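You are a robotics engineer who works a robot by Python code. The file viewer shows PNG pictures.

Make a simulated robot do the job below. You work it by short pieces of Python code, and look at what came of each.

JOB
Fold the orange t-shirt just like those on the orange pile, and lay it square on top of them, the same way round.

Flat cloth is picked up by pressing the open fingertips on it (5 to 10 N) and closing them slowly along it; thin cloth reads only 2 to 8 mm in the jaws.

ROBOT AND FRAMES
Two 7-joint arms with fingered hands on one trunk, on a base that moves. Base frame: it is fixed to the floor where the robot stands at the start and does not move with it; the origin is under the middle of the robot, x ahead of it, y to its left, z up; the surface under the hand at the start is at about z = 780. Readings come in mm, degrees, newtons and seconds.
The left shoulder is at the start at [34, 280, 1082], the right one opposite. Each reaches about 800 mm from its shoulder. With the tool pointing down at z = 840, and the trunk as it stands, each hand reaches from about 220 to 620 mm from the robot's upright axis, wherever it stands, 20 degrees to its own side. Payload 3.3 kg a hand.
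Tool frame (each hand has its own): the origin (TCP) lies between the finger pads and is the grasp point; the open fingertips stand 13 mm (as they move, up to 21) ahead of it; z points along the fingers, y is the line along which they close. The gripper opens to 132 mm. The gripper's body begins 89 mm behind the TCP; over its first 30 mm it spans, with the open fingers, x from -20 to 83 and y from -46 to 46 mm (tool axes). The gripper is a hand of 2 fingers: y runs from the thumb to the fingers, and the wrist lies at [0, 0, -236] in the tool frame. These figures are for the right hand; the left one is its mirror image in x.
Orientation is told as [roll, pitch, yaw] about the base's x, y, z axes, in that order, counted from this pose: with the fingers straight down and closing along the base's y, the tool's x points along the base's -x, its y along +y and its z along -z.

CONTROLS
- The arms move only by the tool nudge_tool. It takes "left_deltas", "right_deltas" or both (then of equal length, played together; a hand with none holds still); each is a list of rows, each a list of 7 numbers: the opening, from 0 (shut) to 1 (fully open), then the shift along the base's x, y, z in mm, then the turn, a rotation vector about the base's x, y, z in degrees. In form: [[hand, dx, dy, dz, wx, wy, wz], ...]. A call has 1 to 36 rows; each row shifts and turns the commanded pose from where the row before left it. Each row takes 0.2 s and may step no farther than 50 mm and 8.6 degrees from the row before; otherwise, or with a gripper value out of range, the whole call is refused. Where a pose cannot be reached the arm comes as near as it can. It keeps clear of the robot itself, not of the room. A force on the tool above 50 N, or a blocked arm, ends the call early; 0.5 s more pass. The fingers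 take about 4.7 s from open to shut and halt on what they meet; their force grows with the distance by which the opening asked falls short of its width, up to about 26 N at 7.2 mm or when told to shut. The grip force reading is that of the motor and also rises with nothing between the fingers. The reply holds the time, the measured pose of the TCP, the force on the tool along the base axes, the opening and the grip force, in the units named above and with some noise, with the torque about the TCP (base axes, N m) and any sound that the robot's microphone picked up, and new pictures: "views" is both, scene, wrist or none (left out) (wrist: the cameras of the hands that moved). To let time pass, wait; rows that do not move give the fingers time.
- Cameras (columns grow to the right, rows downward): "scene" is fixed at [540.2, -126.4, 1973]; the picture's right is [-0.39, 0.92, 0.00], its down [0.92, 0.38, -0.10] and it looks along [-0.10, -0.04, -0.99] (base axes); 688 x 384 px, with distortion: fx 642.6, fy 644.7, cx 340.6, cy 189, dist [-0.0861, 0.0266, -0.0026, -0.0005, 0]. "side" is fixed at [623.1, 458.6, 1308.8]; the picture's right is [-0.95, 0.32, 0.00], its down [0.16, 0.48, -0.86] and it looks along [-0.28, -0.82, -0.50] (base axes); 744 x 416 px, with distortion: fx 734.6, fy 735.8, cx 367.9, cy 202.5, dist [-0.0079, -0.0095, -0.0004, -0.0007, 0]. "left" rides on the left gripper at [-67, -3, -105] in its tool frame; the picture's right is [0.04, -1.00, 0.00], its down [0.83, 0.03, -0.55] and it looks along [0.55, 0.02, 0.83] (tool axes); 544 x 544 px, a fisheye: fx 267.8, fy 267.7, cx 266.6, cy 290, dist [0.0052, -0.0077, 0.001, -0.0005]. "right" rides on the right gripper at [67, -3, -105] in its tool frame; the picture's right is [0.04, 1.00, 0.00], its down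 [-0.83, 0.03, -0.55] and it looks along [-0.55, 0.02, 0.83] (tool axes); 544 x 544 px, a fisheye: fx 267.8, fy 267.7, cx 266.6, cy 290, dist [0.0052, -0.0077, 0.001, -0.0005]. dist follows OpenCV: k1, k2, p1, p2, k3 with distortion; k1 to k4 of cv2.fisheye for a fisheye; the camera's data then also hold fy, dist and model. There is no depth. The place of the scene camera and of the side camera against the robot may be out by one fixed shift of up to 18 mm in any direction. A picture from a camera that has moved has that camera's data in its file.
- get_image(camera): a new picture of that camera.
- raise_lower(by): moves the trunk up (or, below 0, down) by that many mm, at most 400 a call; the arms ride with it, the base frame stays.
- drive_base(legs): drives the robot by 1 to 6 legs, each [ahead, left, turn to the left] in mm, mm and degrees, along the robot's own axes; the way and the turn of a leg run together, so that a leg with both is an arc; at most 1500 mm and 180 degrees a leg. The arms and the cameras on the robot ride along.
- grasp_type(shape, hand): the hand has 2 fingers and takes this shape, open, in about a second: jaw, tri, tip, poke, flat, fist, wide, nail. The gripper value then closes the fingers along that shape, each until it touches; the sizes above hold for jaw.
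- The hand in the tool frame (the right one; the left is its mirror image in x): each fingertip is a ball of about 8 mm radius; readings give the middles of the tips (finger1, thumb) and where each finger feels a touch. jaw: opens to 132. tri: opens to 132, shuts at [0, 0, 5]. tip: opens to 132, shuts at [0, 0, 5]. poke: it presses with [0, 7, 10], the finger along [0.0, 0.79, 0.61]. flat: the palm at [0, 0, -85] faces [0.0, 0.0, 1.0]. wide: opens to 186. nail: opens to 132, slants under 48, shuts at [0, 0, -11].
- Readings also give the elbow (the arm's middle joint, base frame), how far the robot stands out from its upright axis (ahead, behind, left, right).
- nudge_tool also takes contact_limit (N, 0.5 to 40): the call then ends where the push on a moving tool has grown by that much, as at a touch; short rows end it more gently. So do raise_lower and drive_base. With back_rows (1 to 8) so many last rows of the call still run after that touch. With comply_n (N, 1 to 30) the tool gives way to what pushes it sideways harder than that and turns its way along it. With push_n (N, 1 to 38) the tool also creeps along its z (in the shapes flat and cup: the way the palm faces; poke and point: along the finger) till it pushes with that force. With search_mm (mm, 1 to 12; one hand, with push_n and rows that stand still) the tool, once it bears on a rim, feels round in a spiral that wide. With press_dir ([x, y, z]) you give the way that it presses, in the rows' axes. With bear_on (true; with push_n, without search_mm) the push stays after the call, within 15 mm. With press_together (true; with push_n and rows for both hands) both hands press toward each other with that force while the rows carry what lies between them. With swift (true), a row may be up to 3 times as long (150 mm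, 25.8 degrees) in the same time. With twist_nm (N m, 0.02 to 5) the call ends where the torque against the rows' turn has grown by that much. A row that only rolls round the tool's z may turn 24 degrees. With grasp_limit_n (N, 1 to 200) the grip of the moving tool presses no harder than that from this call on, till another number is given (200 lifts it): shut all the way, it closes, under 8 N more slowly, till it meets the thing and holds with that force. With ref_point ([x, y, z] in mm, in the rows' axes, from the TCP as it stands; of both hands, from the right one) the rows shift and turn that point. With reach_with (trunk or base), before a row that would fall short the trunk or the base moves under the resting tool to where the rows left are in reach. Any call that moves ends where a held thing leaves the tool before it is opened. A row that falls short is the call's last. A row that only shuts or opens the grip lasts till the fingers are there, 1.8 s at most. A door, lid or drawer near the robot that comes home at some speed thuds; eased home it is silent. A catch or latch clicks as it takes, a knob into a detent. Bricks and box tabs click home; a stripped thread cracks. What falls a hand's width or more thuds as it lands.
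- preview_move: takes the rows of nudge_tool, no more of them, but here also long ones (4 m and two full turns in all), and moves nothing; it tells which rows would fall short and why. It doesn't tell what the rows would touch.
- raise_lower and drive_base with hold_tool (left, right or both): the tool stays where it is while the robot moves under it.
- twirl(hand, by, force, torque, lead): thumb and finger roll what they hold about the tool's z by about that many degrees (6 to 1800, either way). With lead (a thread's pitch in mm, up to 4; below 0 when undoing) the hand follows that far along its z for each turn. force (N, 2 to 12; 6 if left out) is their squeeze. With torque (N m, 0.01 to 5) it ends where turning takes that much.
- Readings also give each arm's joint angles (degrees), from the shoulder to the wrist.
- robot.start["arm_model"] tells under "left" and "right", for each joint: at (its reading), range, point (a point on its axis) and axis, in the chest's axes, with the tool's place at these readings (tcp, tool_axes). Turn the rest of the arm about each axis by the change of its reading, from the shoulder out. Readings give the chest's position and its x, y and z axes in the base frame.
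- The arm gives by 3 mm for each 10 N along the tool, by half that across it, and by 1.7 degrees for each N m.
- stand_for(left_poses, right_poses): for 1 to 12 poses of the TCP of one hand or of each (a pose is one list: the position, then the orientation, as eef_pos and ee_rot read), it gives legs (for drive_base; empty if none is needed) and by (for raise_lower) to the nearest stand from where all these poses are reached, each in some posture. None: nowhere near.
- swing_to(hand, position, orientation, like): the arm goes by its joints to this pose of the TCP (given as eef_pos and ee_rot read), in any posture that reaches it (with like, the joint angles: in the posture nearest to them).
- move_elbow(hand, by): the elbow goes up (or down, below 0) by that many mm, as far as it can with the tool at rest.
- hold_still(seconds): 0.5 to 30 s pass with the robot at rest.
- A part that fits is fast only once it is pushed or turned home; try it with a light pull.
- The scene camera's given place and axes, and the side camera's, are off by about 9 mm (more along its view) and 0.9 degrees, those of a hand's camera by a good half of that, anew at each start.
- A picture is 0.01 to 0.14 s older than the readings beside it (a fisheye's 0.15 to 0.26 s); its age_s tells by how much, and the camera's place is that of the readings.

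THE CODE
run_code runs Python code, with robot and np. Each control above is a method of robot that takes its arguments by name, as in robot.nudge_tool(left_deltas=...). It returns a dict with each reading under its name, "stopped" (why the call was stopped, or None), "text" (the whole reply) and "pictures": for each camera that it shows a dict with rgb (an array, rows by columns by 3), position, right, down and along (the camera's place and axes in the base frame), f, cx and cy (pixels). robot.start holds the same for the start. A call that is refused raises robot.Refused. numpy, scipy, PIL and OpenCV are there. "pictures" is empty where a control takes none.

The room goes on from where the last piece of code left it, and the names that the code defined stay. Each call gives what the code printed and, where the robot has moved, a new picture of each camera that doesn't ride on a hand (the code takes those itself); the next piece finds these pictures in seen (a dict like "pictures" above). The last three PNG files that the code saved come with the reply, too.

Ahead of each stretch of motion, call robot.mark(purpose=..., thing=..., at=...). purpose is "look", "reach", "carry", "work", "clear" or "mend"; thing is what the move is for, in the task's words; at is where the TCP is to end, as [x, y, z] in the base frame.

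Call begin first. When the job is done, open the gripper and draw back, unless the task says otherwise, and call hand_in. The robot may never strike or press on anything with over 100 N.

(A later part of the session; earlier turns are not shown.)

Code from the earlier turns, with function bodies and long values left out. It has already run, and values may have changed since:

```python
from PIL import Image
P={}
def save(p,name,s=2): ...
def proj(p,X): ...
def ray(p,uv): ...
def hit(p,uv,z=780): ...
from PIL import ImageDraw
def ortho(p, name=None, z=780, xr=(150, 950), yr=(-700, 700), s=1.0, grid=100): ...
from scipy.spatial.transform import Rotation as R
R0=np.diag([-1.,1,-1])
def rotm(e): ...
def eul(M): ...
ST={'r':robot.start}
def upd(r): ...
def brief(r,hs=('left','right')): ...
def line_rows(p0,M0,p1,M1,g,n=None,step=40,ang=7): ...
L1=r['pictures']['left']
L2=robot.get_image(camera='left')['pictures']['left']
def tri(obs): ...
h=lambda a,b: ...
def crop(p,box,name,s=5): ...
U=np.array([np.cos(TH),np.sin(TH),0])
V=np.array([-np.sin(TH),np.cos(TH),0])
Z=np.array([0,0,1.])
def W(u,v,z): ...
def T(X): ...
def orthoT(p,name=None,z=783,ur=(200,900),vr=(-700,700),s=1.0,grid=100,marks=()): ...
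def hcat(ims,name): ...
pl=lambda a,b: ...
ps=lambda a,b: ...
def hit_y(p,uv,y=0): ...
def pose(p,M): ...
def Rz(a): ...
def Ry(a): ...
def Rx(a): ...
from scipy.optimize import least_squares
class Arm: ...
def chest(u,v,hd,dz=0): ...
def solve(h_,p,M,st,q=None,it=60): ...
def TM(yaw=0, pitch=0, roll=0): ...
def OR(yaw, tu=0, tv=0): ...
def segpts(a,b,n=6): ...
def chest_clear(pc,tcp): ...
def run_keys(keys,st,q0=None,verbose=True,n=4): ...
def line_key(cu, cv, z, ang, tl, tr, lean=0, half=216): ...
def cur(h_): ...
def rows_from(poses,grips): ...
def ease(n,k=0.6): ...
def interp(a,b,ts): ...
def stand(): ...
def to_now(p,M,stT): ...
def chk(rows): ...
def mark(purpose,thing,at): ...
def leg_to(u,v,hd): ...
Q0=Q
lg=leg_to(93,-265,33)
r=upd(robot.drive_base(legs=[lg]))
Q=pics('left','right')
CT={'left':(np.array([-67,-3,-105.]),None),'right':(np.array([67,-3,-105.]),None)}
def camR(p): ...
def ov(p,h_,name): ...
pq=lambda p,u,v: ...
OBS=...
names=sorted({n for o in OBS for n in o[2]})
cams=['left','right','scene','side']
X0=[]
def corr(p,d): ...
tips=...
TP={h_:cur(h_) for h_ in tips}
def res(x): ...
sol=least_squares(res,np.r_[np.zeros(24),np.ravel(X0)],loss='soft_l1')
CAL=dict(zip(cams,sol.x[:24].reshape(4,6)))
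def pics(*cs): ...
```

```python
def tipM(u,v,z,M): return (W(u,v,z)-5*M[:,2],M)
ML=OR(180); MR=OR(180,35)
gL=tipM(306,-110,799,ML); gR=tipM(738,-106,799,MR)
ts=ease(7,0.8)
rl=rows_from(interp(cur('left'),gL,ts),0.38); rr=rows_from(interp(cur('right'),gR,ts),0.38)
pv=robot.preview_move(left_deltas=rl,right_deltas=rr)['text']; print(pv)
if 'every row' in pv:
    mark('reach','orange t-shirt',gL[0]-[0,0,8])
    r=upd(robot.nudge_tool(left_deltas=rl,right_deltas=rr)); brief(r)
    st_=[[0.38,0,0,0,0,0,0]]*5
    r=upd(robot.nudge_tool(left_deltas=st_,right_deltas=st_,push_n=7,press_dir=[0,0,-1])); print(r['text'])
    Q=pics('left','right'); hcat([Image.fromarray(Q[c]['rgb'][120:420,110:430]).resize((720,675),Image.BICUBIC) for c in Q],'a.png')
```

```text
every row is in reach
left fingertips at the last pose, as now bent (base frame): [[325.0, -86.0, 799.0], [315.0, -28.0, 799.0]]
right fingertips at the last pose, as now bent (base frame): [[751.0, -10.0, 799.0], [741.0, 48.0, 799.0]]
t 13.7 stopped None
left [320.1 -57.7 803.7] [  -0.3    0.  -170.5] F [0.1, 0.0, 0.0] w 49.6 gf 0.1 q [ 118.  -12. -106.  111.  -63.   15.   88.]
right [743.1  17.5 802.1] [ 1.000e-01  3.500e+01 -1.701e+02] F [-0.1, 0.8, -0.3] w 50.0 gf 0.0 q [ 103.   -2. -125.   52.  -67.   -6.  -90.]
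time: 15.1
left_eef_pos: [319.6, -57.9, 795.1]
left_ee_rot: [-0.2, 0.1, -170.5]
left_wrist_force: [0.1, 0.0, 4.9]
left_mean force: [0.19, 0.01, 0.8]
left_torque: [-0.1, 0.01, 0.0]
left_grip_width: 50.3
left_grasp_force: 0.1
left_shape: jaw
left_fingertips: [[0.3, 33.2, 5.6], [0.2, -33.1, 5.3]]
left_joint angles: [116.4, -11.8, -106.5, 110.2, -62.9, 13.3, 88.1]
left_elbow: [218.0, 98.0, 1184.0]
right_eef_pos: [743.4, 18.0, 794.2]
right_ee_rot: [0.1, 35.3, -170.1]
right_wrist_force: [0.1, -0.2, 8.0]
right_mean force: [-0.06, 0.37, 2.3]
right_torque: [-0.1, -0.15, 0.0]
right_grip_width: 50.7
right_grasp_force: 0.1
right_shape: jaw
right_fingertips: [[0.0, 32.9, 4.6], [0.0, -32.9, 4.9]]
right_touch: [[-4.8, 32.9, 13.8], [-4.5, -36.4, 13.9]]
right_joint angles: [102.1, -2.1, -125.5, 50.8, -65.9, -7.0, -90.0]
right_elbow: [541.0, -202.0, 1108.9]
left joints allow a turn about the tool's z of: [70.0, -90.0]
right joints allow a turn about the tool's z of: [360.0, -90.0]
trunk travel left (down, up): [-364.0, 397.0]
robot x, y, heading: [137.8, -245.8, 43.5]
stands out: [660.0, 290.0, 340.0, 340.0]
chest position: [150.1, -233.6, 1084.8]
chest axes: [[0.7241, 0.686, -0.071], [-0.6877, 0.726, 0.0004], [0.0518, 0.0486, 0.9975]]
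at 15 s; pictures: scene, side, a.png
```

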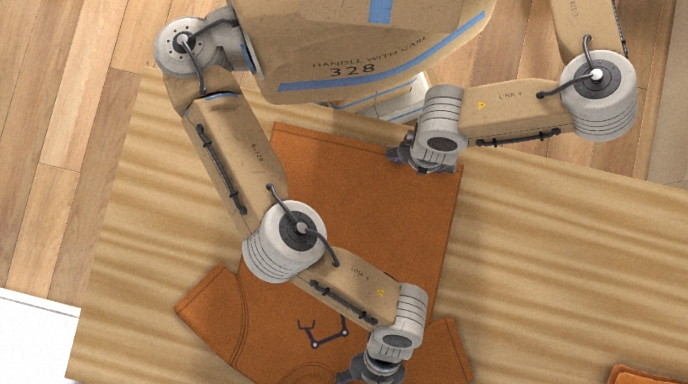

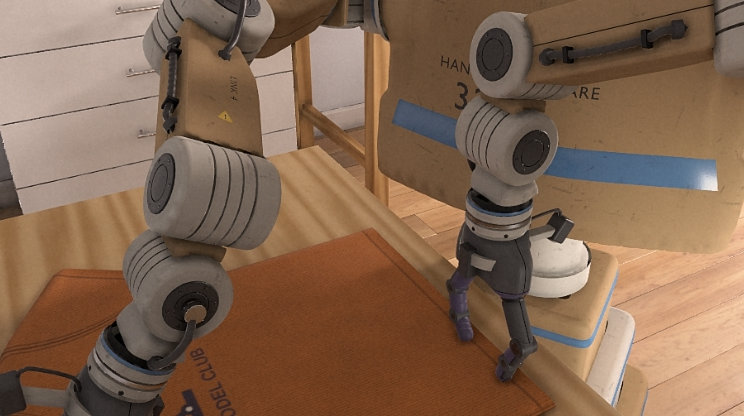

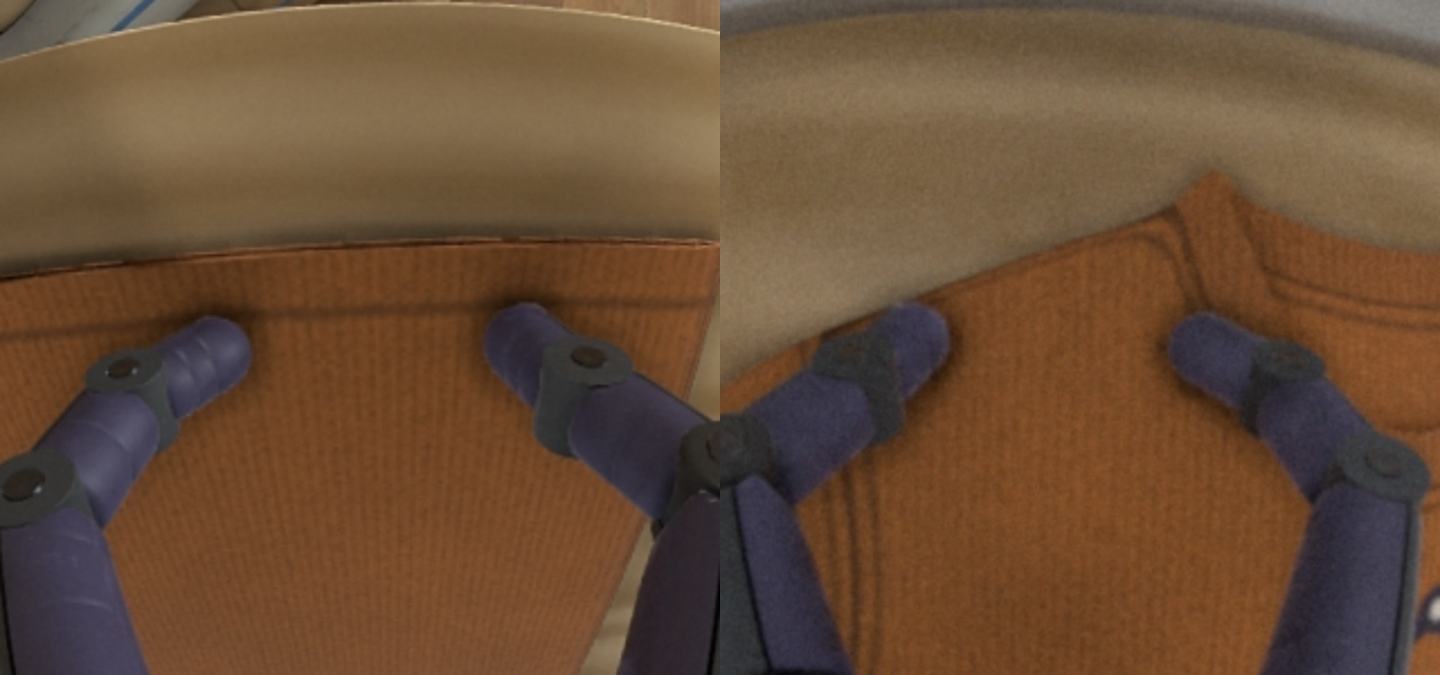

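```python
def close_rows(g0,n=10,pre=2,post=3): return [[float(g),0,0,0,0,0,0] for g in [g0]*pre+list(np.linspace(g0,0,n+1)[1:])+[0]*post]
cr=close_rows(0.38)
r=upd(robot.nudge_tool(left_deltas=cr,right_deltas=cr,push_n=7,press_dir=[0,0,-1])); brief(r); print(r['left_fingertips'],r['right_fingertips'],r.get('left_touch'),r.get('right_touch'))
def wv(name='a.png',box=(110,120,430,420),s=2.25):
    global Q
    Q=pics('left','right'); hcat([Image.fromarray(Q[c]['rgb']).crop(box).resize((int((box[2]-box[0])*s),int((box[3]-box[1])*s)),Image.BICUBIC) for c in Q],name)
wv()
```

```text
t 21.0 stopped None
left [320.4 -57.1 793.4] [-2.000e-01  1.000e-01 -1.705e+02] F [0.3, 0.4, 6.2] w 9.7 gf 26.0 q [ 116.  -12. -107.  110.  -63.   13.   88.]
right [742.6  18.8 792.9] [  -0.3   35.2 -170.8] F [-0.9, 2.1, 7.8] w 10.9 gf 26.6 q [ 102.   -2. -125.   50.  -66.   -7.  -90.]
[[0.0, 5.8, 2.6], [0.2, -9.9, 3.5]] [[0.0, 6.7, 2.4], [-0.3, -10.3, 2.3]] None [None, [-5.2, -9.8, 12.2]]
at 21 s; pictures: scene, side, a.png
```

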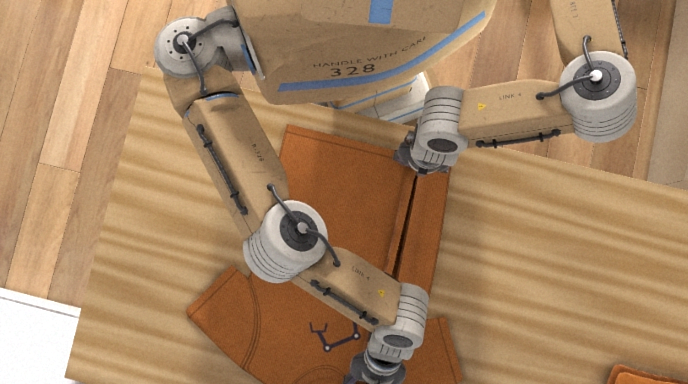

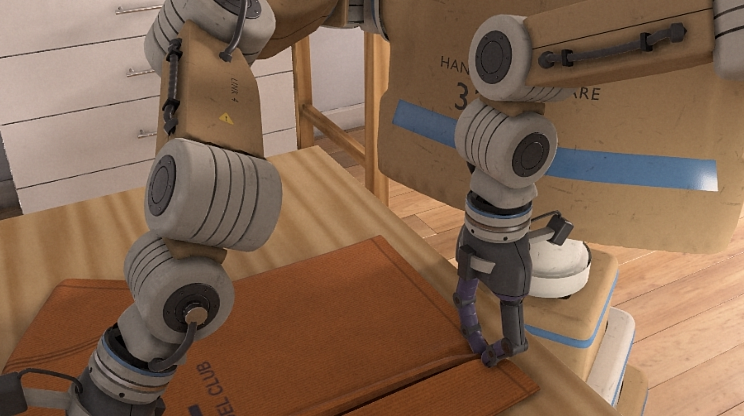

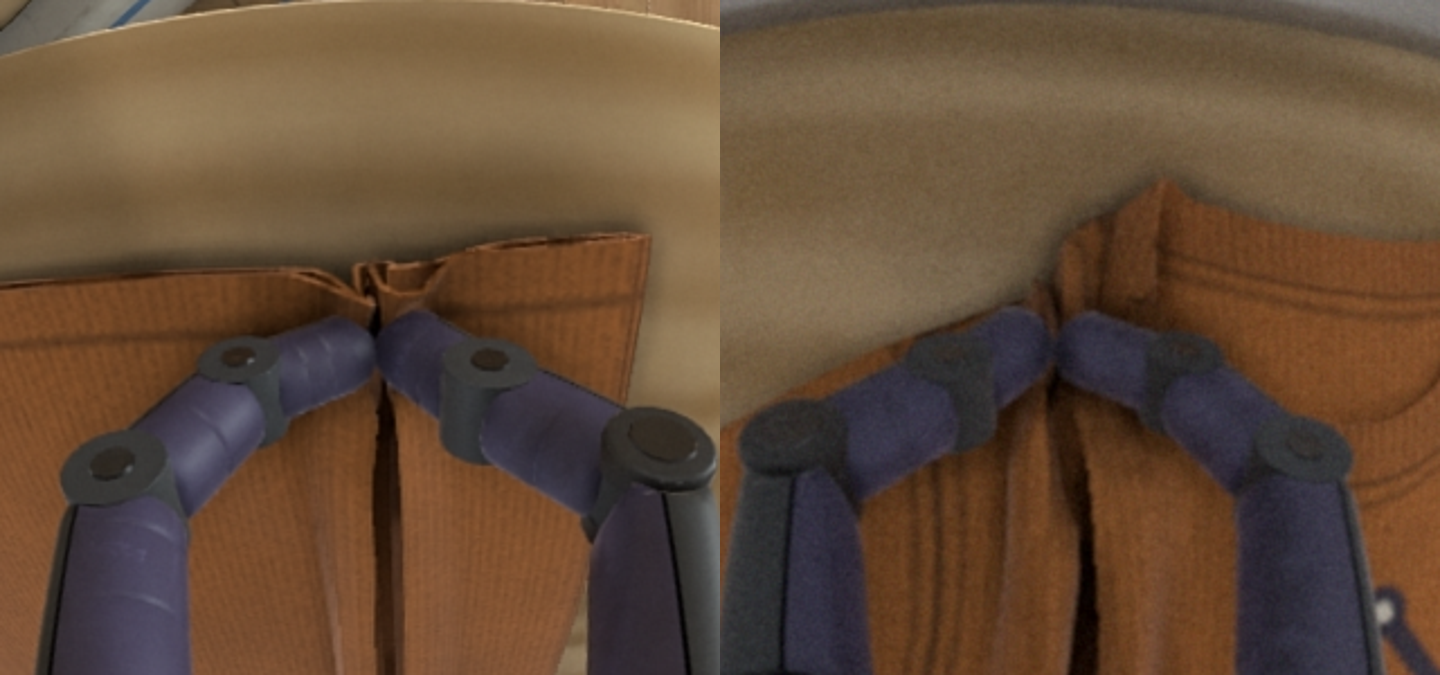

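```python
def move2(tL,tR,n,g=0,k=0.6,check=True,**kw):
    ts=ease(n,k); a={}
    gl,gr=(g if isinstance(g,(tuple,list)) else (g,g))
    if tL is not None: a['left_deltas']=rows_from(interp(cur('left'),tL,ts),gl)
    if tR is not None: a['right_deltas']=rows_from(interp(cur('right'),tR,ts),gr)
    if check:
        pv=robot.preview_move(**a)['text']
        if 'every row' not in pv: print(pv); return None
    r=upd(robot.nudge_tool(**a,**kw)); brief(r); return r
pL,pR=cur('left'),cur('right'); print(T(pL[0]),T(pR[0]),np.linalg.norm(pL[0]-pR[0]))
tL=(pL[0]+130*Z-15*V,ML); tR=(pR[0]+130*Z-15*V+2*U,MR)
mark('work','orange t-shirt',tL[0])
move2(tL,tR,8)
wv(box=(0,0,544,544),s=1.4)
```

```text
[ 306.39063484 -109.73308016  793.4       ] [ 735.33590957 -105.30574581  792.9       ] 428.9684137556051
t 23.1 stopped None
left [323.2 -72.  921.9] [-1.000e-01  1.000e-01 -1.704e+02] F [0.5, 0.1, -0.3] w 9.5 gf 26.5 q [133.  -8. -92. 107. -70.  34.  87.]
right [747.1   3.2 920. ] [-1.00e-01  3.49e+01 -1.70e+02] F [-0.5, 0.6, -0.3] w 6.8 gf 11.6 q [ 118.    2. -120.   57.  -76.    0.  -94.]
at 24 s; pictures: scene, side, a.png
```

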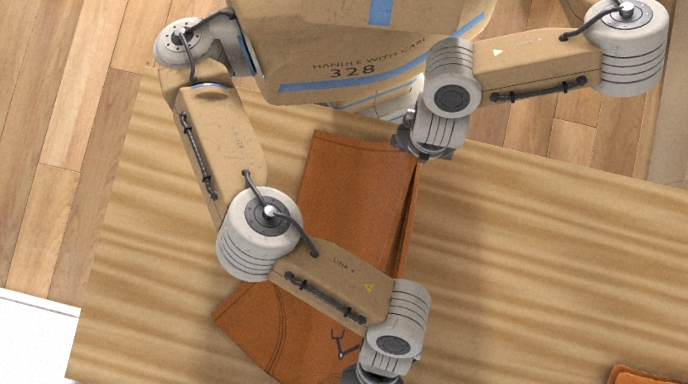

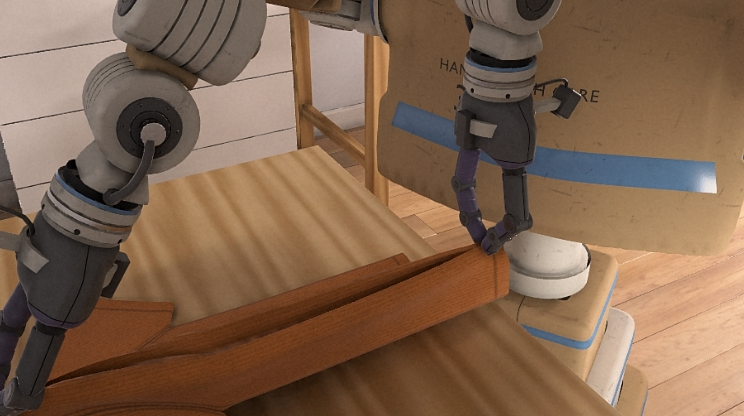

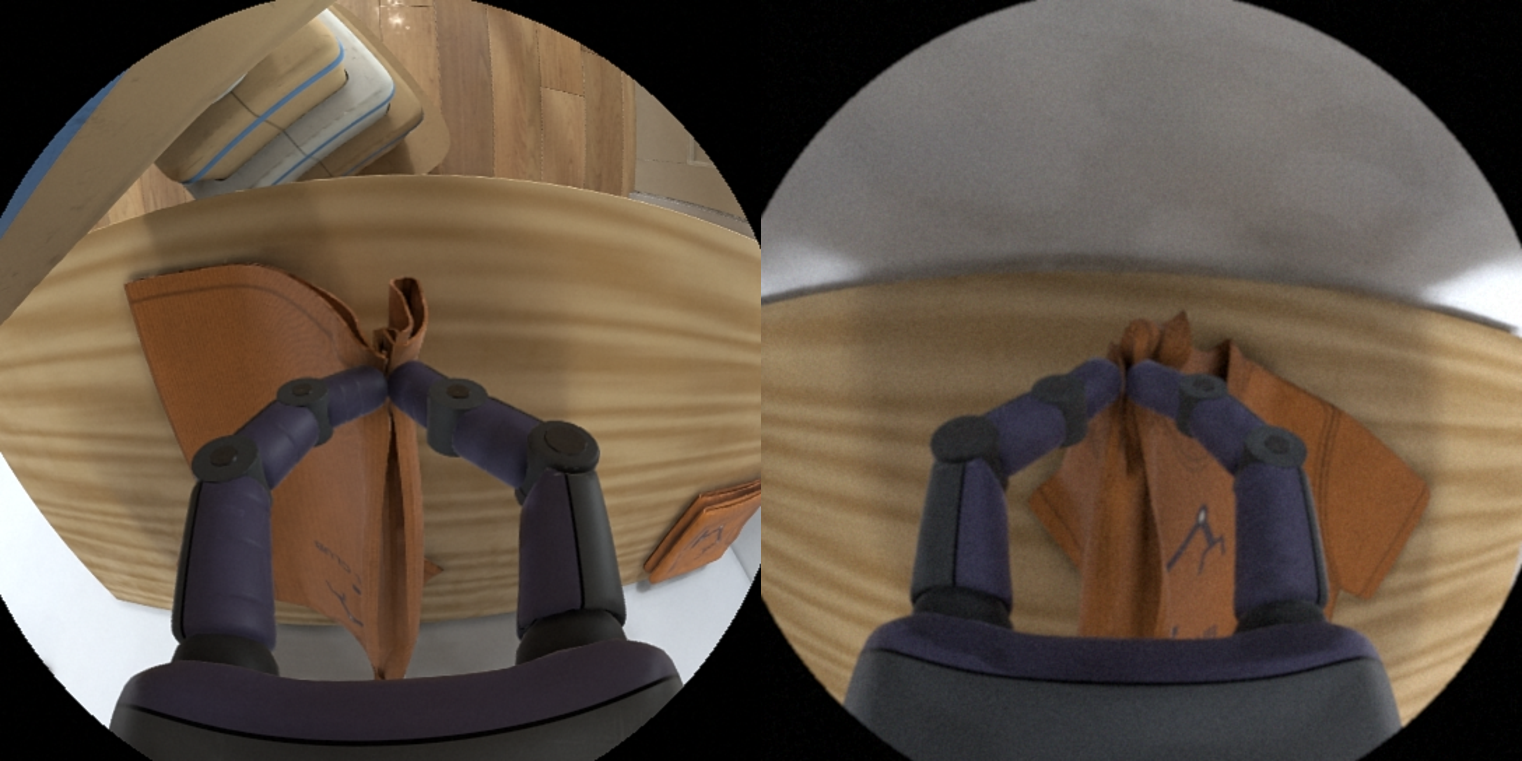

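```python
r=robot.get_image(camera='side'); print(r['text'][:1200])
hcat([Image.fromarray(Q[c]['rgb']).crop((210,180,350,360)).resize((700,900),Image.BICUBIC).point(lambda x:min(255,int(255*(x/255)**0.7))) for c in Q],'a.png')
im=Image.fromarray(r['pictures']['side']['rgb']).crop((0,200,560,416)); im.resize((1512,583),Image.BICUBIC).point(lambda x:min(255,int(255*(x/255)**0.7))).save('b.png')
```

```text
taken
at 24 s; pictures: a.png, b.png
```

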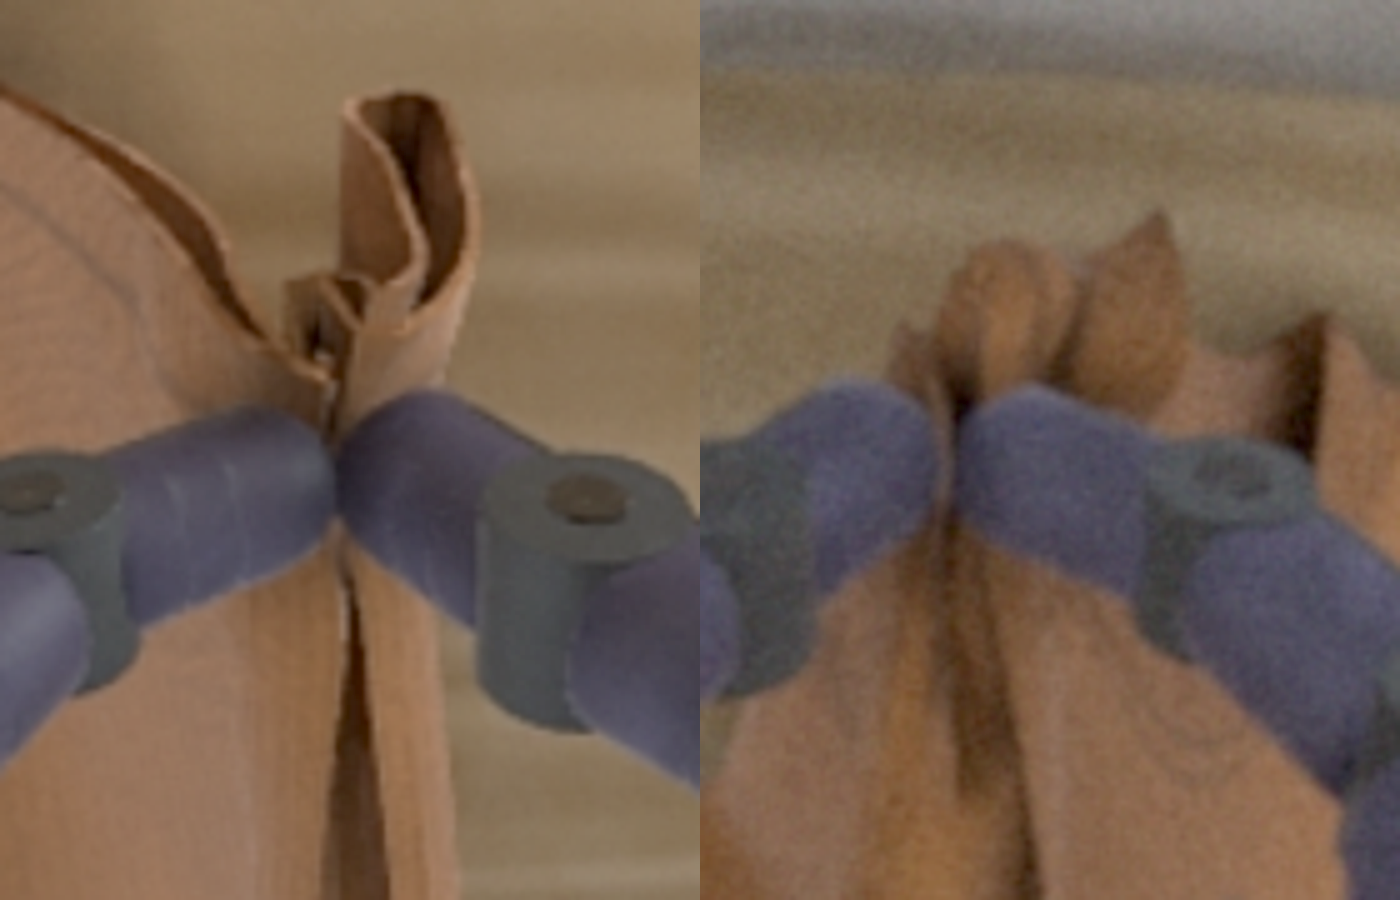

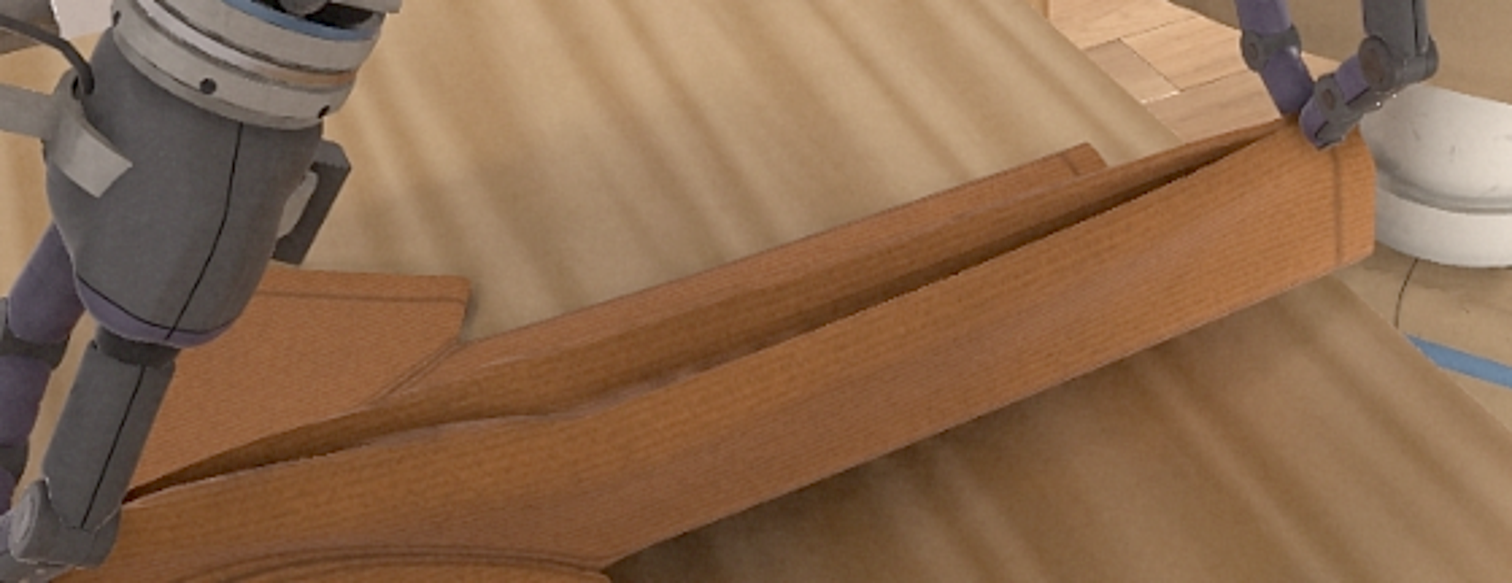

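```python
pL,pR=cur('left'),cur('right'); print(T(pL[0]),T(pR[0]))
for v in [25,45]:
  for tv in [25,35]:
    tL=(W(307,v,815),OR(180,0,10)); tR=(W(736,v+4,815),OR(180,35,tv))
    ts=ease(9,.6)
    print(v,tv,eul(tR[1]).round(),robot.preview_move(left_deltas=rows_from(interp(pL,tL,ts),0),right_deltas=rows_from(interp(pR,tR,ts),0))['text'][:300])
    print(solve('right',*tR,stand(),ST['r']['right_joint angles'])[:2])
for v in [-140,-120]:
    gL=tipM(306,v,791,ML); gR=tipM(738,v+4,791,MR)
    print(v,robot.preview_move(left_deltas=rows_from(interp(pL,gL,ts),0),right_deltas=rows_from(interp(pR,gR,ts),0))['text'][:300])
```

```text
[ 306.66656942 -124.89137361  921.9       ] [ 737.17129928 -121.43774335  920.        ]
25 25 [ -28.   34. -179.] every row is in reach
left fingertips at the last pose, as now bent (base frame): [[299.0, 70.0, 812.0], [297.0, 85.0, 813.0]]
right fingertips at the last pose, as now bent (base frame): [[725.0, 147.0, 810.0], [720.0, 162.0, 816.0]]
(array([  95.05243028,   -6.08852456, -113.93827735,   33.69635959,
        -45.19647581,   -9.03558624, -100.81313641]), np.float64(4.574618049125595e-11))
25 35 [-40.  33. 178.] every row is in reach
left fingertips at the last pose, as now bent (base frame): [[299.0, 70.0, 812.0], [297.0, 85.0, 813.0]]
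right fingertips at the last pose, as now bent (base frame): [[725.0, 148.0, 809.0], [720.0, 162.0, 818.0]]
(array([  96.28230404,    5.78576993, -116.67422755,   54.40813448,
        -31.97902279,  -16.18108167,  -94.60547232]), np.float64(1.8254173395838975e-13))
45 25 [ -28.   34. -179.] right hand would fall short: row 9 (row 9: the arm would meet the robot's body; short by 10.0 mm and 1.0 degrees; another posture of the arm reaches the last pose; with reach_with the robot looks for a place from which the rows are in reach)
left fingertips at the last pose, as now bent (base frame)
(array([  92.101158  ,  -19.05489548, -145.        ,   14.52559105,
        -37.04981797,   15.99961527,  -82.69449632]), np.float64(0.2718872256712987))
45 35 [-40.  33. 178.] every row is in reach
left fingertips at the last pose, as now bent (base frame): [[296.0, 90.0, 812.0], [293.0, 104.0, 813.0]]
right fingertips at the last pose, as now bent (base frame): [[721.0, 167.0, 809.0], [716.0, 181.0, 818.0]]
(array([  94.14290331,    0.52149657, -115.25609913,   44.54723488,
        -32.51451133,  -12.92960703,  -97.39940523]), np.float64(1.3406493525361332e-13))
-140 every row is in reach
left fingertips at the last pose, as now bent (base frame): [[326.0, -93.0, 794.0], [323.0, -78.0, 792.0]]
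right fingertips at the last pose, as now bent (base frame): [[751.0, -18.0, 792.0], [748.0, -1.0, 791.0]]
-120 every row is in reach
left fingertips at the last pose, as now bent (base frame): [[323.0, -74.0, 794.0], [320.0, -59.0, 792.0]]
right fingertips at the last pose, as now bent (base frame): [[747.0, 1.0, 792.0], [745.0, 18.0, 791.0]]
at 24 s; pictures: scene, side
```

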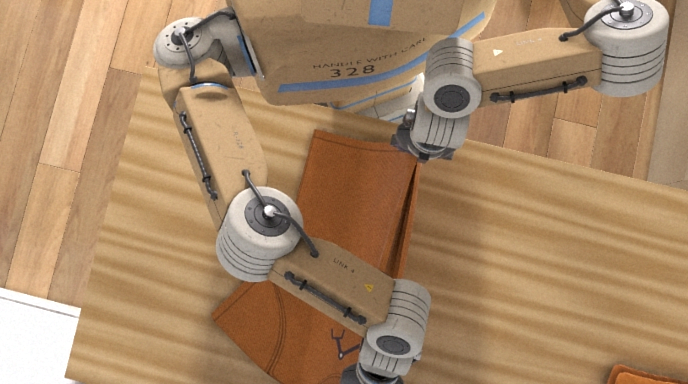

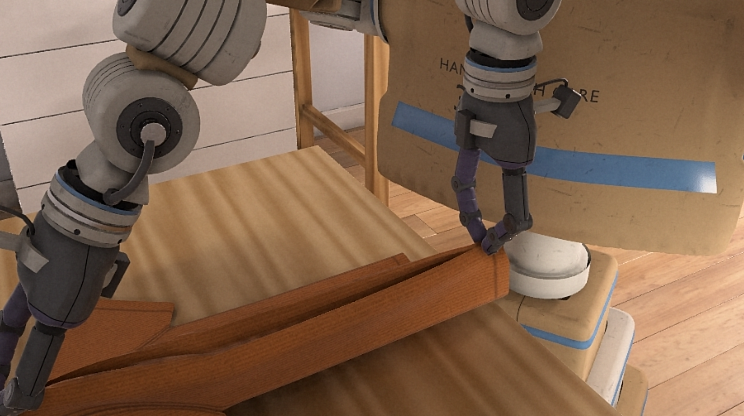

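```python
tL=(W(307,38,812),OR(180,0,10)); tR=(W(737,42,814),OR(180,35,33))
mark('mend','orange t-shirt',tL[0])
r=move2(tL,tR,10)
if r:
    op=[[0.22,0,0,0,0,0,0]]
    r=upd(robot.nudge_tool(left_deltas=op,right_deltas=op)); brief(r)
    def path(keys,n,k=0.6):
        # smooth path through key poses (list of (p,M)), n rows
        from scipy.interpolate import PchipInterpolator
        P_=np.array([q[0] for q in keys]); Rs=R.from_matrix(np.array([q[1] for q in keys]))
        d=np.r_[0,np.cumsum(np.maximum(np.linalg.norm(np.diff(P_,axis=0),axis=1),5.5*np.degrees((Rs[1:]*Rs[:-1].inv()).magnitude()))+1e-3)]
        return path_s(keys,d/d[-1],ease(n,k))
    def path_s(keys,s,ts):
        from scipy.interpolate import PchipInterpolator
        from scipy.spatial.transform import Slerp
        f=PchipInterpolator(s,np.array([q[0] for q in keys])); sl=Slerp(s,R.from_matrix(np.array([q[1] for q in keys])))
        ts=np.clip(ts,s[0],s[-1]); return [(f(t),sl(t).as_matrix()) for t in ts]
    def go(kL,kR,n,g=0,s=None,k=0.6,dry=False,**kw):
        a={}; gl,gr=(g if isinstance(g,tuple) else (g,g))
        for h_,ks,gg in [('left',kL,gl),('right',kR,gr)]:
            if ks is None: continue
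            ks=[cur(h_)]+list(ks)
            a[h_+'_deltas']=rows_from(path(ks,n,k) if s is None else path_s(ks,s,ease(n,k)),gg)
        pv=robot.preview_move(**a)['text']
        if dry or 'every row' not in pv: print([chk(v) for v in a.values()],pv); return None
        r=upd(robot.nudge_tool(**a,**kw)); brief(r); return r
    go([(W(307,25,850),OR(180,0,7)),(W(307,-115,880),ML)],[(W(728,25,850),OR(180,35,28)),(W(728,-115,880),MR)],9,g=0.22,s=[0,.3,1])
    Q=pics('left','right','scene')
    hcat([orthoT(Q['left'],ur=(230,480),vr=(-280,80),s=2,grid=50,z=783),orthoT(Q['right'],ur=(590,840),vr=(-280,80),s=2,grid=50,z=783)],'a.png')
```

```text
t 26.3 stopped None
left [296.   88.8 810.9] [-9.800e+00 -1.000e-01 -1.705e+02] F [0.2, -0.2, -0.1] w 9.2 gf 26.4 q [ 121.    4. -114.  114.  -69.   13.   73.]
right [720.2 164.3 813.3] [-37.   33.  178.1] F [-0.4, 0.5, -0.3] w 5.3 gf 11.9 q [  96.    0. -118.   47.  -35.  -13.  -94.]
t 27.5 stopped None
left [296.1  88.7 811. ] [  -9.8    0.  -170.5] F [-0.3, 0.1, 0.1] w 29.2 gf 0.1 q [ 121.    4. -114.  114.  -69.   13.   73.]
right [720.2 164.4 813.3] [-37.1  33.  178.1] F [0.0, 0.7, -0.2] w 29.8 gf 0.1 q [  96.    0. -118.   47.  -35.  -13.  -94.]
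t 30.0 stopped None
left [321.2 -62.8 880.2] [   0.    -0.4 -170.2] F [-0.2, 0.2, 0.2] w 29.2 gf 0.1 q [128.  -8. -96. 109. -67.  28.  88.]
right [737.    7.1 880.4] [   0.2   34.9 -170.3] F [-0.2, -0.3, -0.2] w 29.8 gf 0.1 q [ 113.    2. -118.   59.  -76.   -4.  -90.]
at 30 s; pictures: scene, side, a.png
```

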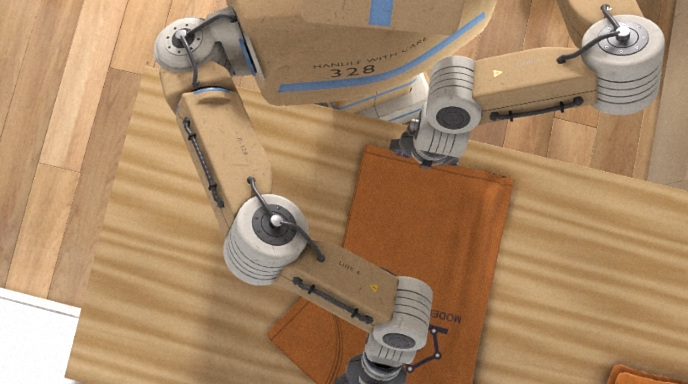

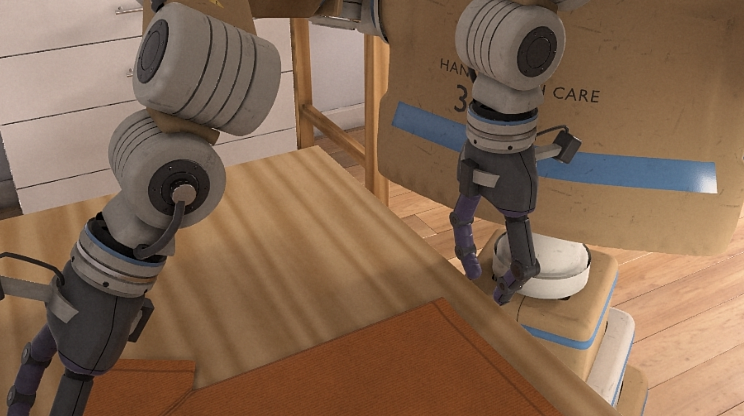

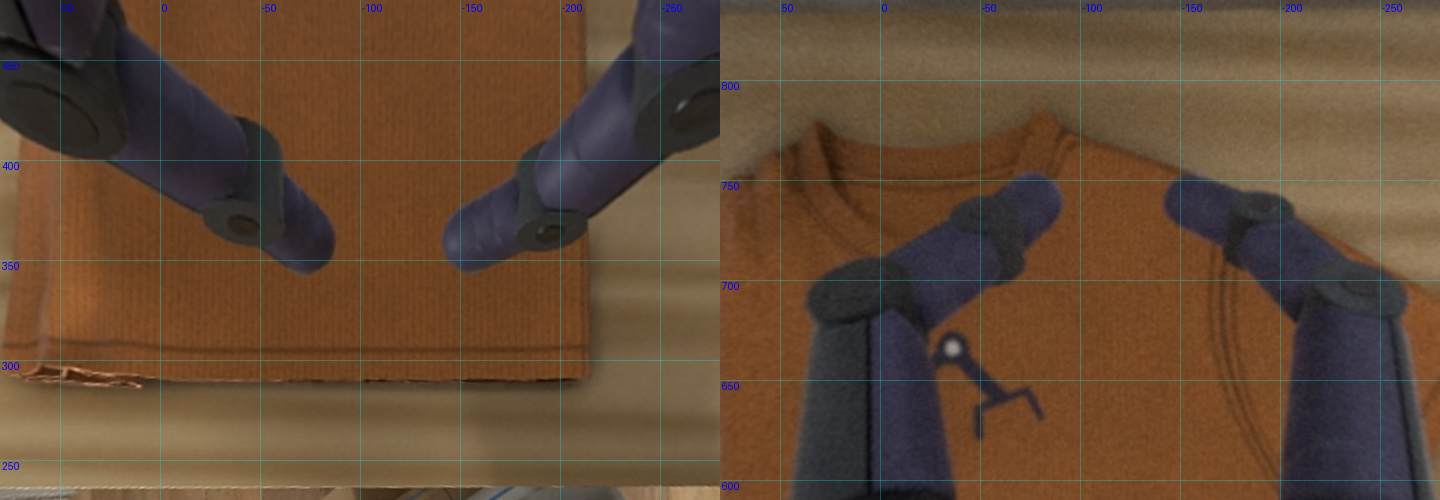

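```python
def gam(I,g=0.7): return I.point(lambda x:min(255,int(255*(x/255)**g)))
orthoT(Q['scene'],'b.png',ur=(230,830),vr=(-340,160),s=1.7,grid=50,z=785)
hcat([gam(orthoT(Q['left'],ur=(260,400),vr=(-60,120),s=4.5,grid=20,z=785)),gam(orthoT(Q['right'],ur=(640,810),vr=(-40,130),s=4,grid=20,z=786))],'a.png')
hcat([gam(Image.fromarray(Q[c]['rgb']).resize((760,760),Image.BICUBIC)) for c in ['left','right']],'c.png')
```

```text
at 30 s; pictures: b.png, a.png, c.png
```

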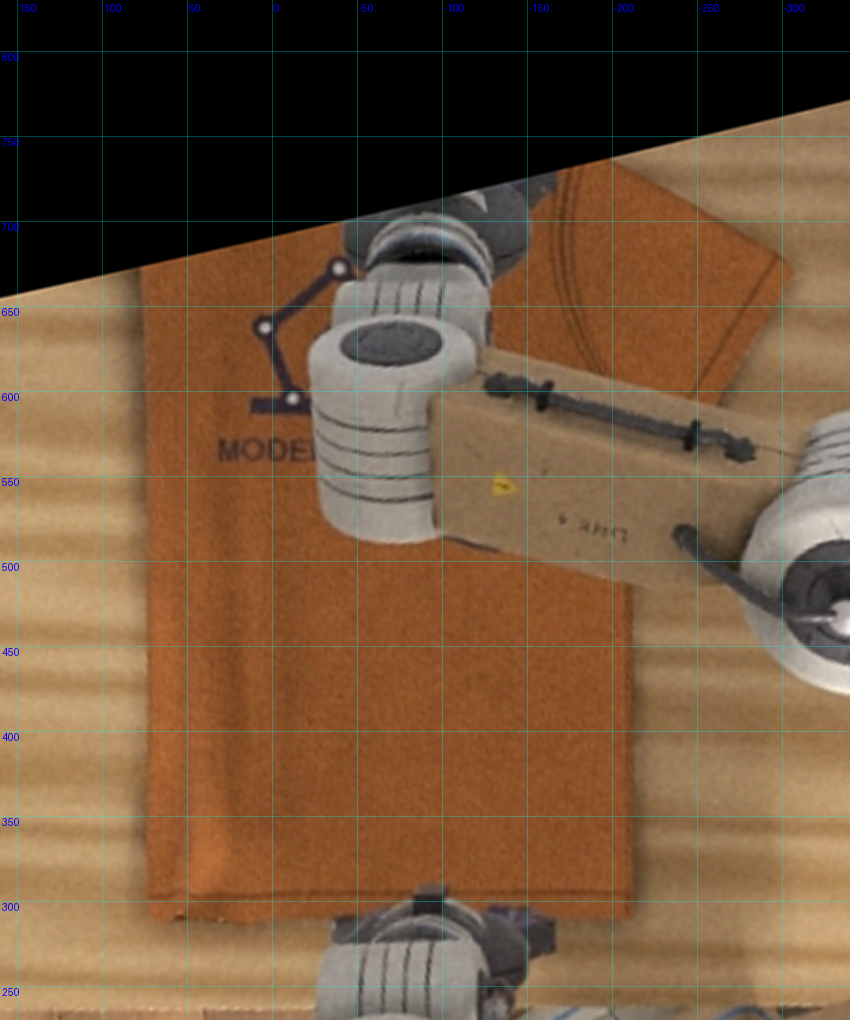

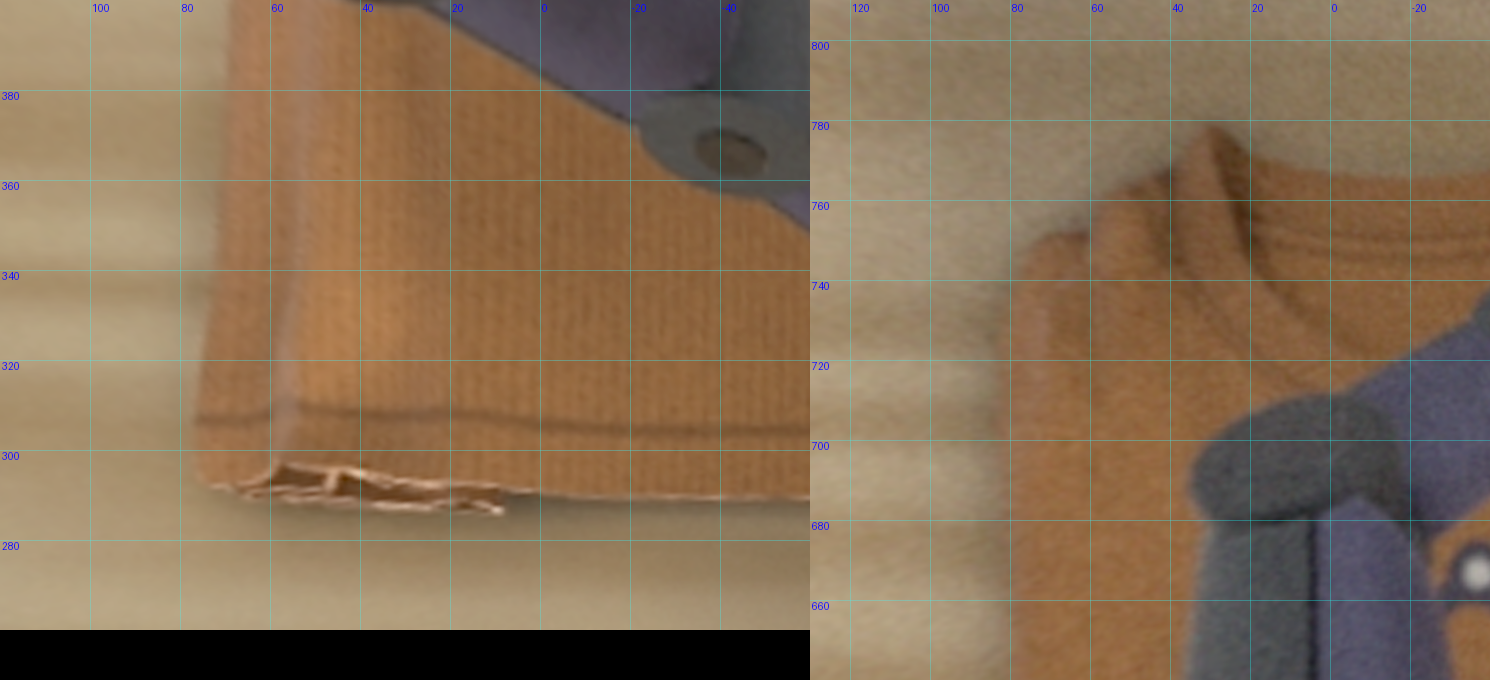

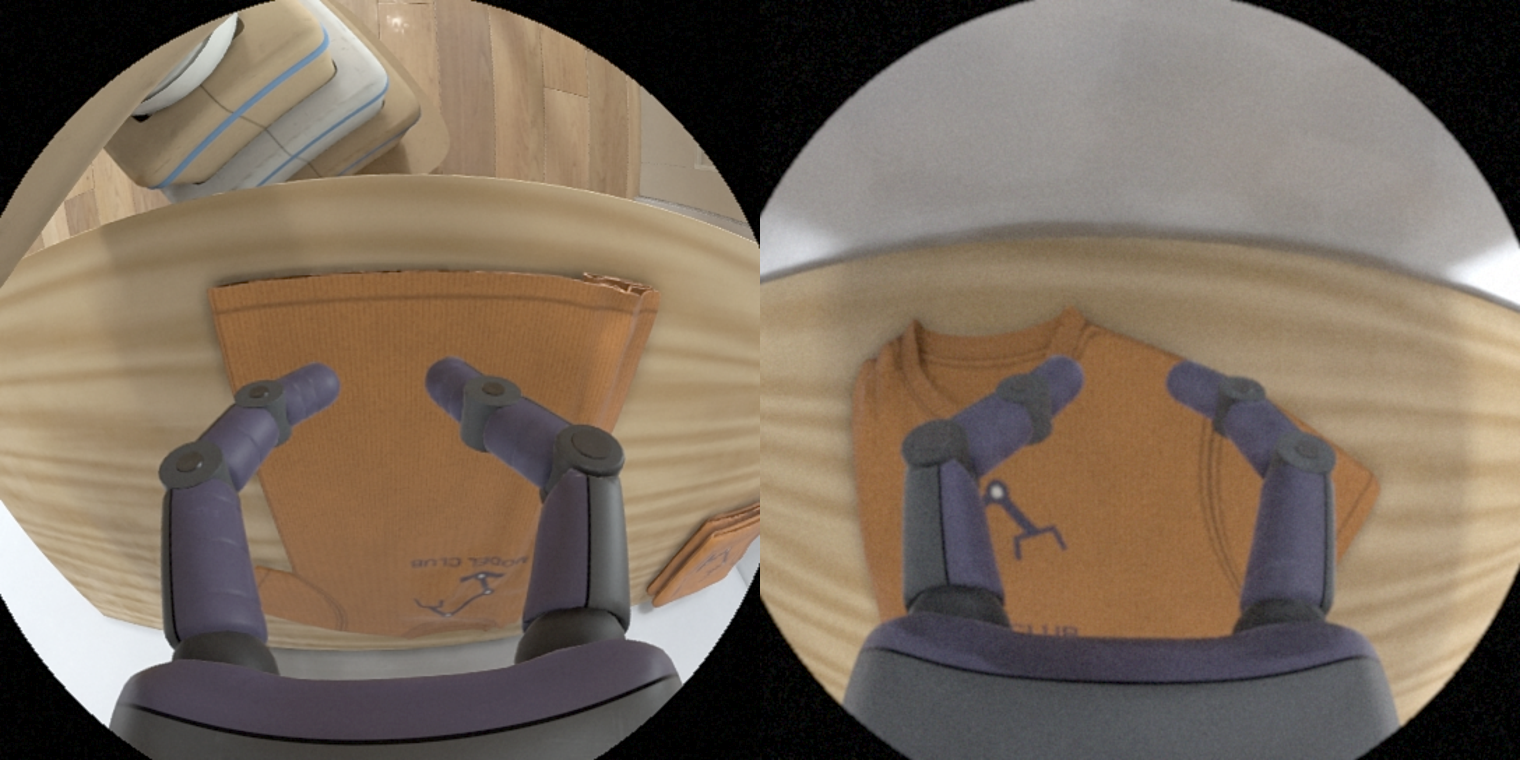

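```python
def pinch(gL,gR,g,n=6,f=7,nclose=5,via=None):
    r=go(None if gL is None else (via[0] if via else [])+[gL],None if gR is None else (via[1] if via else [])+[gR],n,g=g,k=0.8)
    if r is None: return None
    cr=close_rows(g,nclose,pre=6,post=3); a={}
    if gL is not None: a['left_deltas']=cr
    if gR is not None: a['right_deltas']=cr
    r=upd(robot.nudge_tool(**a,push_n=f,press_dir=[0,0,-1])); brief(r); print(r['left_fingertips'],r['right_fingertips']); return r
gL=tipM(309,-128,795,ML); gR=tipM(740,-122,795,MR)
mark('reach','orange t-shirt',gL[0]-[0,0,6])
pinch(gL,gR,0.16,nclose=4)
wv(box=(170,170,370,390),s=3.6)
```

```text
t 31.7 stopped None
left [327.1 -74.7 799.9] [   0.2    0.3 -170.6] F [0.2, 0.0, 0.1] w 22.3 gf 0.0 q [ 117.  -14. -104.  108.  -64.   14.   89.]
right [746.9   2.6 798.1] [  -0.3   34.7 -170.6] F [-0.2, 0.1, -0.2] w 20.7 gf 0.0 q [ 104.    3. -122.   58.  -68.  -10.  -89.]
t 35.5 stopped None
left [326.6 -73.6 792.9] [ 1.000e-01  4.000e-01 -1.706e+02] F [0.5, 0.5, 6.6] w 9.4 gf 26.2 q [ 116.  -15. -105.  108.  -64.   13.   89.]
right [746.5   4.  792.8] [  -0.7   34.9 -170.8] F [-1.5, 1.7, 6.8] w 9.4 gf 25.6 q [ 103.    3. -122.   57.  -67.  -11.  -89.]
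[[0.1, 6.8, 1.7], [0.5, -9.3, 2.3]] [[0.3, 6.3, 2.3], [0.1, -8.3, 1.6]]
at 36 s; pictures: scene, side, a.png
```

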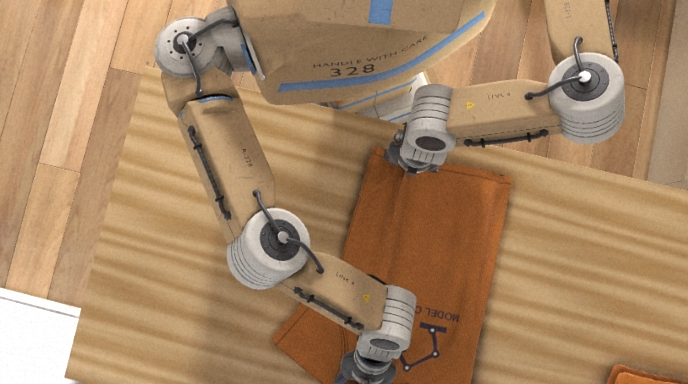

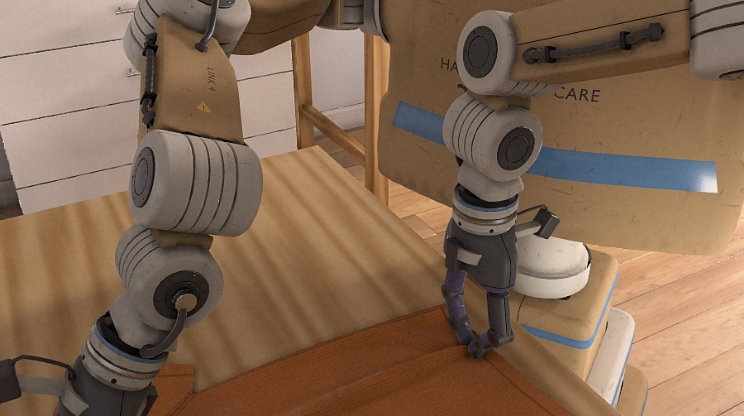

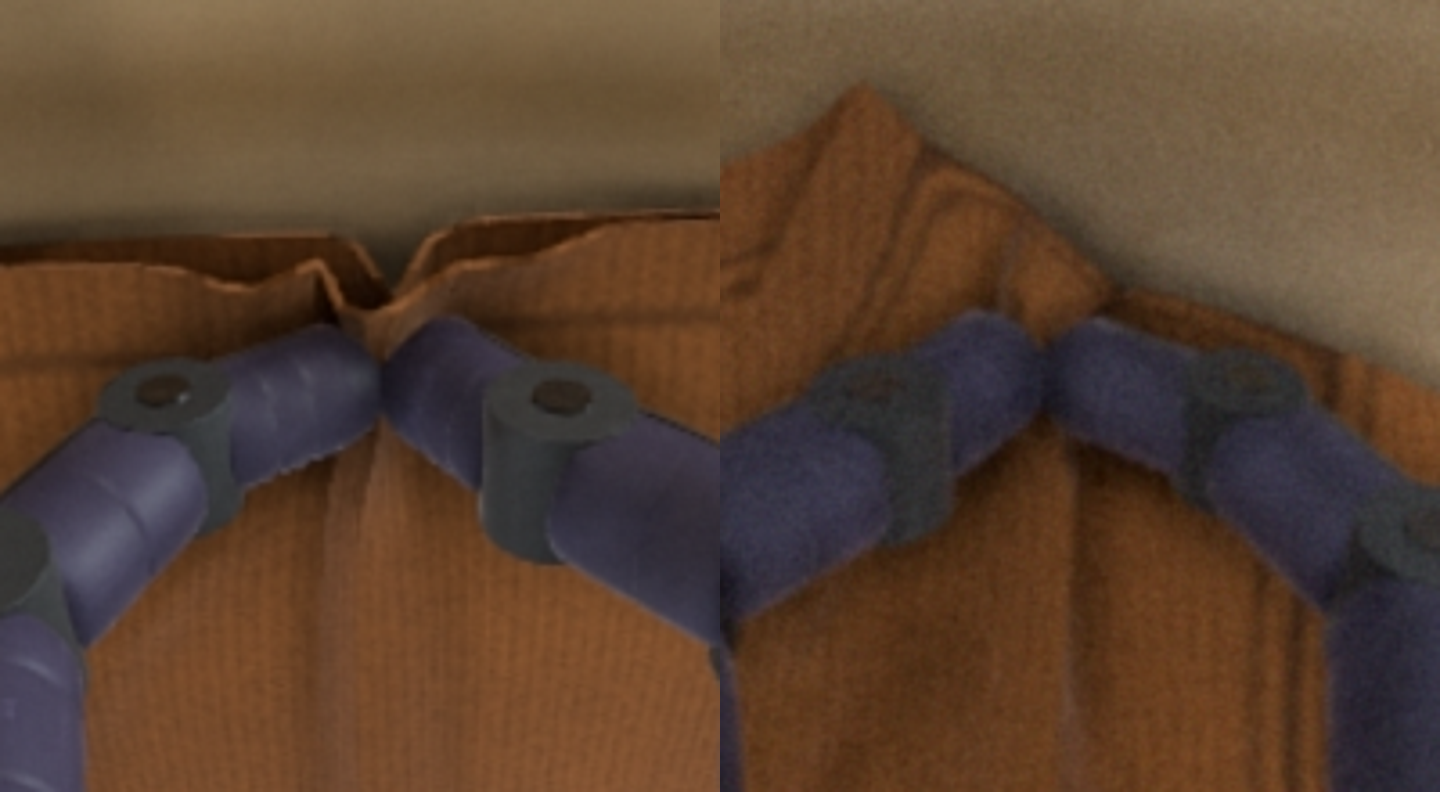

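```python
pL,pR=cur('left'),cur('right'); print(T(pL[0]),T(pR[0]))
def ORl(yaw,tu,lean): return Rz(9.6)@Rx(lean)@Ry(-tu)@Rz(yaw)@R0
uL,uR=309.5,737.5
kL=[(W(uL,-100,857),ORl(180,0,5)),(W(uL,-20,935),ORl(180,0,18)),(W(uL,60,960),ORl(180,0,30)),(W(uL,105,960),ORl(180,0,35))]
kR=[(W(uR,-95,860),ORl(180,35,5)),(W(uR,-16,945),ORl(180,35,25)),(W(uR,62,982),ORl(180,35,45)),(W(uR,105,985),ORl(180,35,55))]
go(kL,kR,14,s=[0,.25,.6,.85,1],dry=True)
for lean in [50,60,70]:
    for tu in [35,42]: print(lean,tu,[np.round(x,1) for x in solve('right',W(uR,105,985),ORl(180,tu,lean),stand(),ST['r']['right_joint angles'])[:2]])
```

```text
[ 309.75212595 -127.03598101  792.9       ] [ 736.71311666 -120.54888528  792.8       ]
['max step 32.2 mm 4.4 deg', 'max step 33.3 mm 7.3 deg'] every row is in reach
left fingertips at the last pose, as now bent (base frame): [[288.0, 150.0, 952.0], [286.0, 163.0, 961.0]]
right fingertips at the last pose, as now bent (base frame): [[712.0, 224.0, 976.0], [710.0, 232.0, 988.0]]
50 35 [array([ 105.6,   -8. , -105. ,   29.2,  -39.6,   -6.5,  -87.3]), np.float64(0.0)]
50 42 [array([103.7,  -9.3, -99.9,  31. , -40.7, -19.7, -89.1]), np.float64(0.0)]
60 35 [array([ 103.4,    3. , -103.9,   49. ,  -28.6,  -17.7,  -81. ]), np.float64(0.0)]
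60 42 [array([ 103. ,   -0.4, -104.6,   48.8,  -30.7,  -26.9,  -78.1]), np.float64(0.0)]
70 35 [array([  99.8,    8.5, -105.2,   57.7,  -15.3,  -24.1,  -79.6]), np.float64(0.0)]
70 42 [array([ 100.7,    4.5, -107.8,   57.2,  -18.1,  -33. ,  -74.4]), np.float64(0.0)]
at 36 s; pictures: scene, side
```

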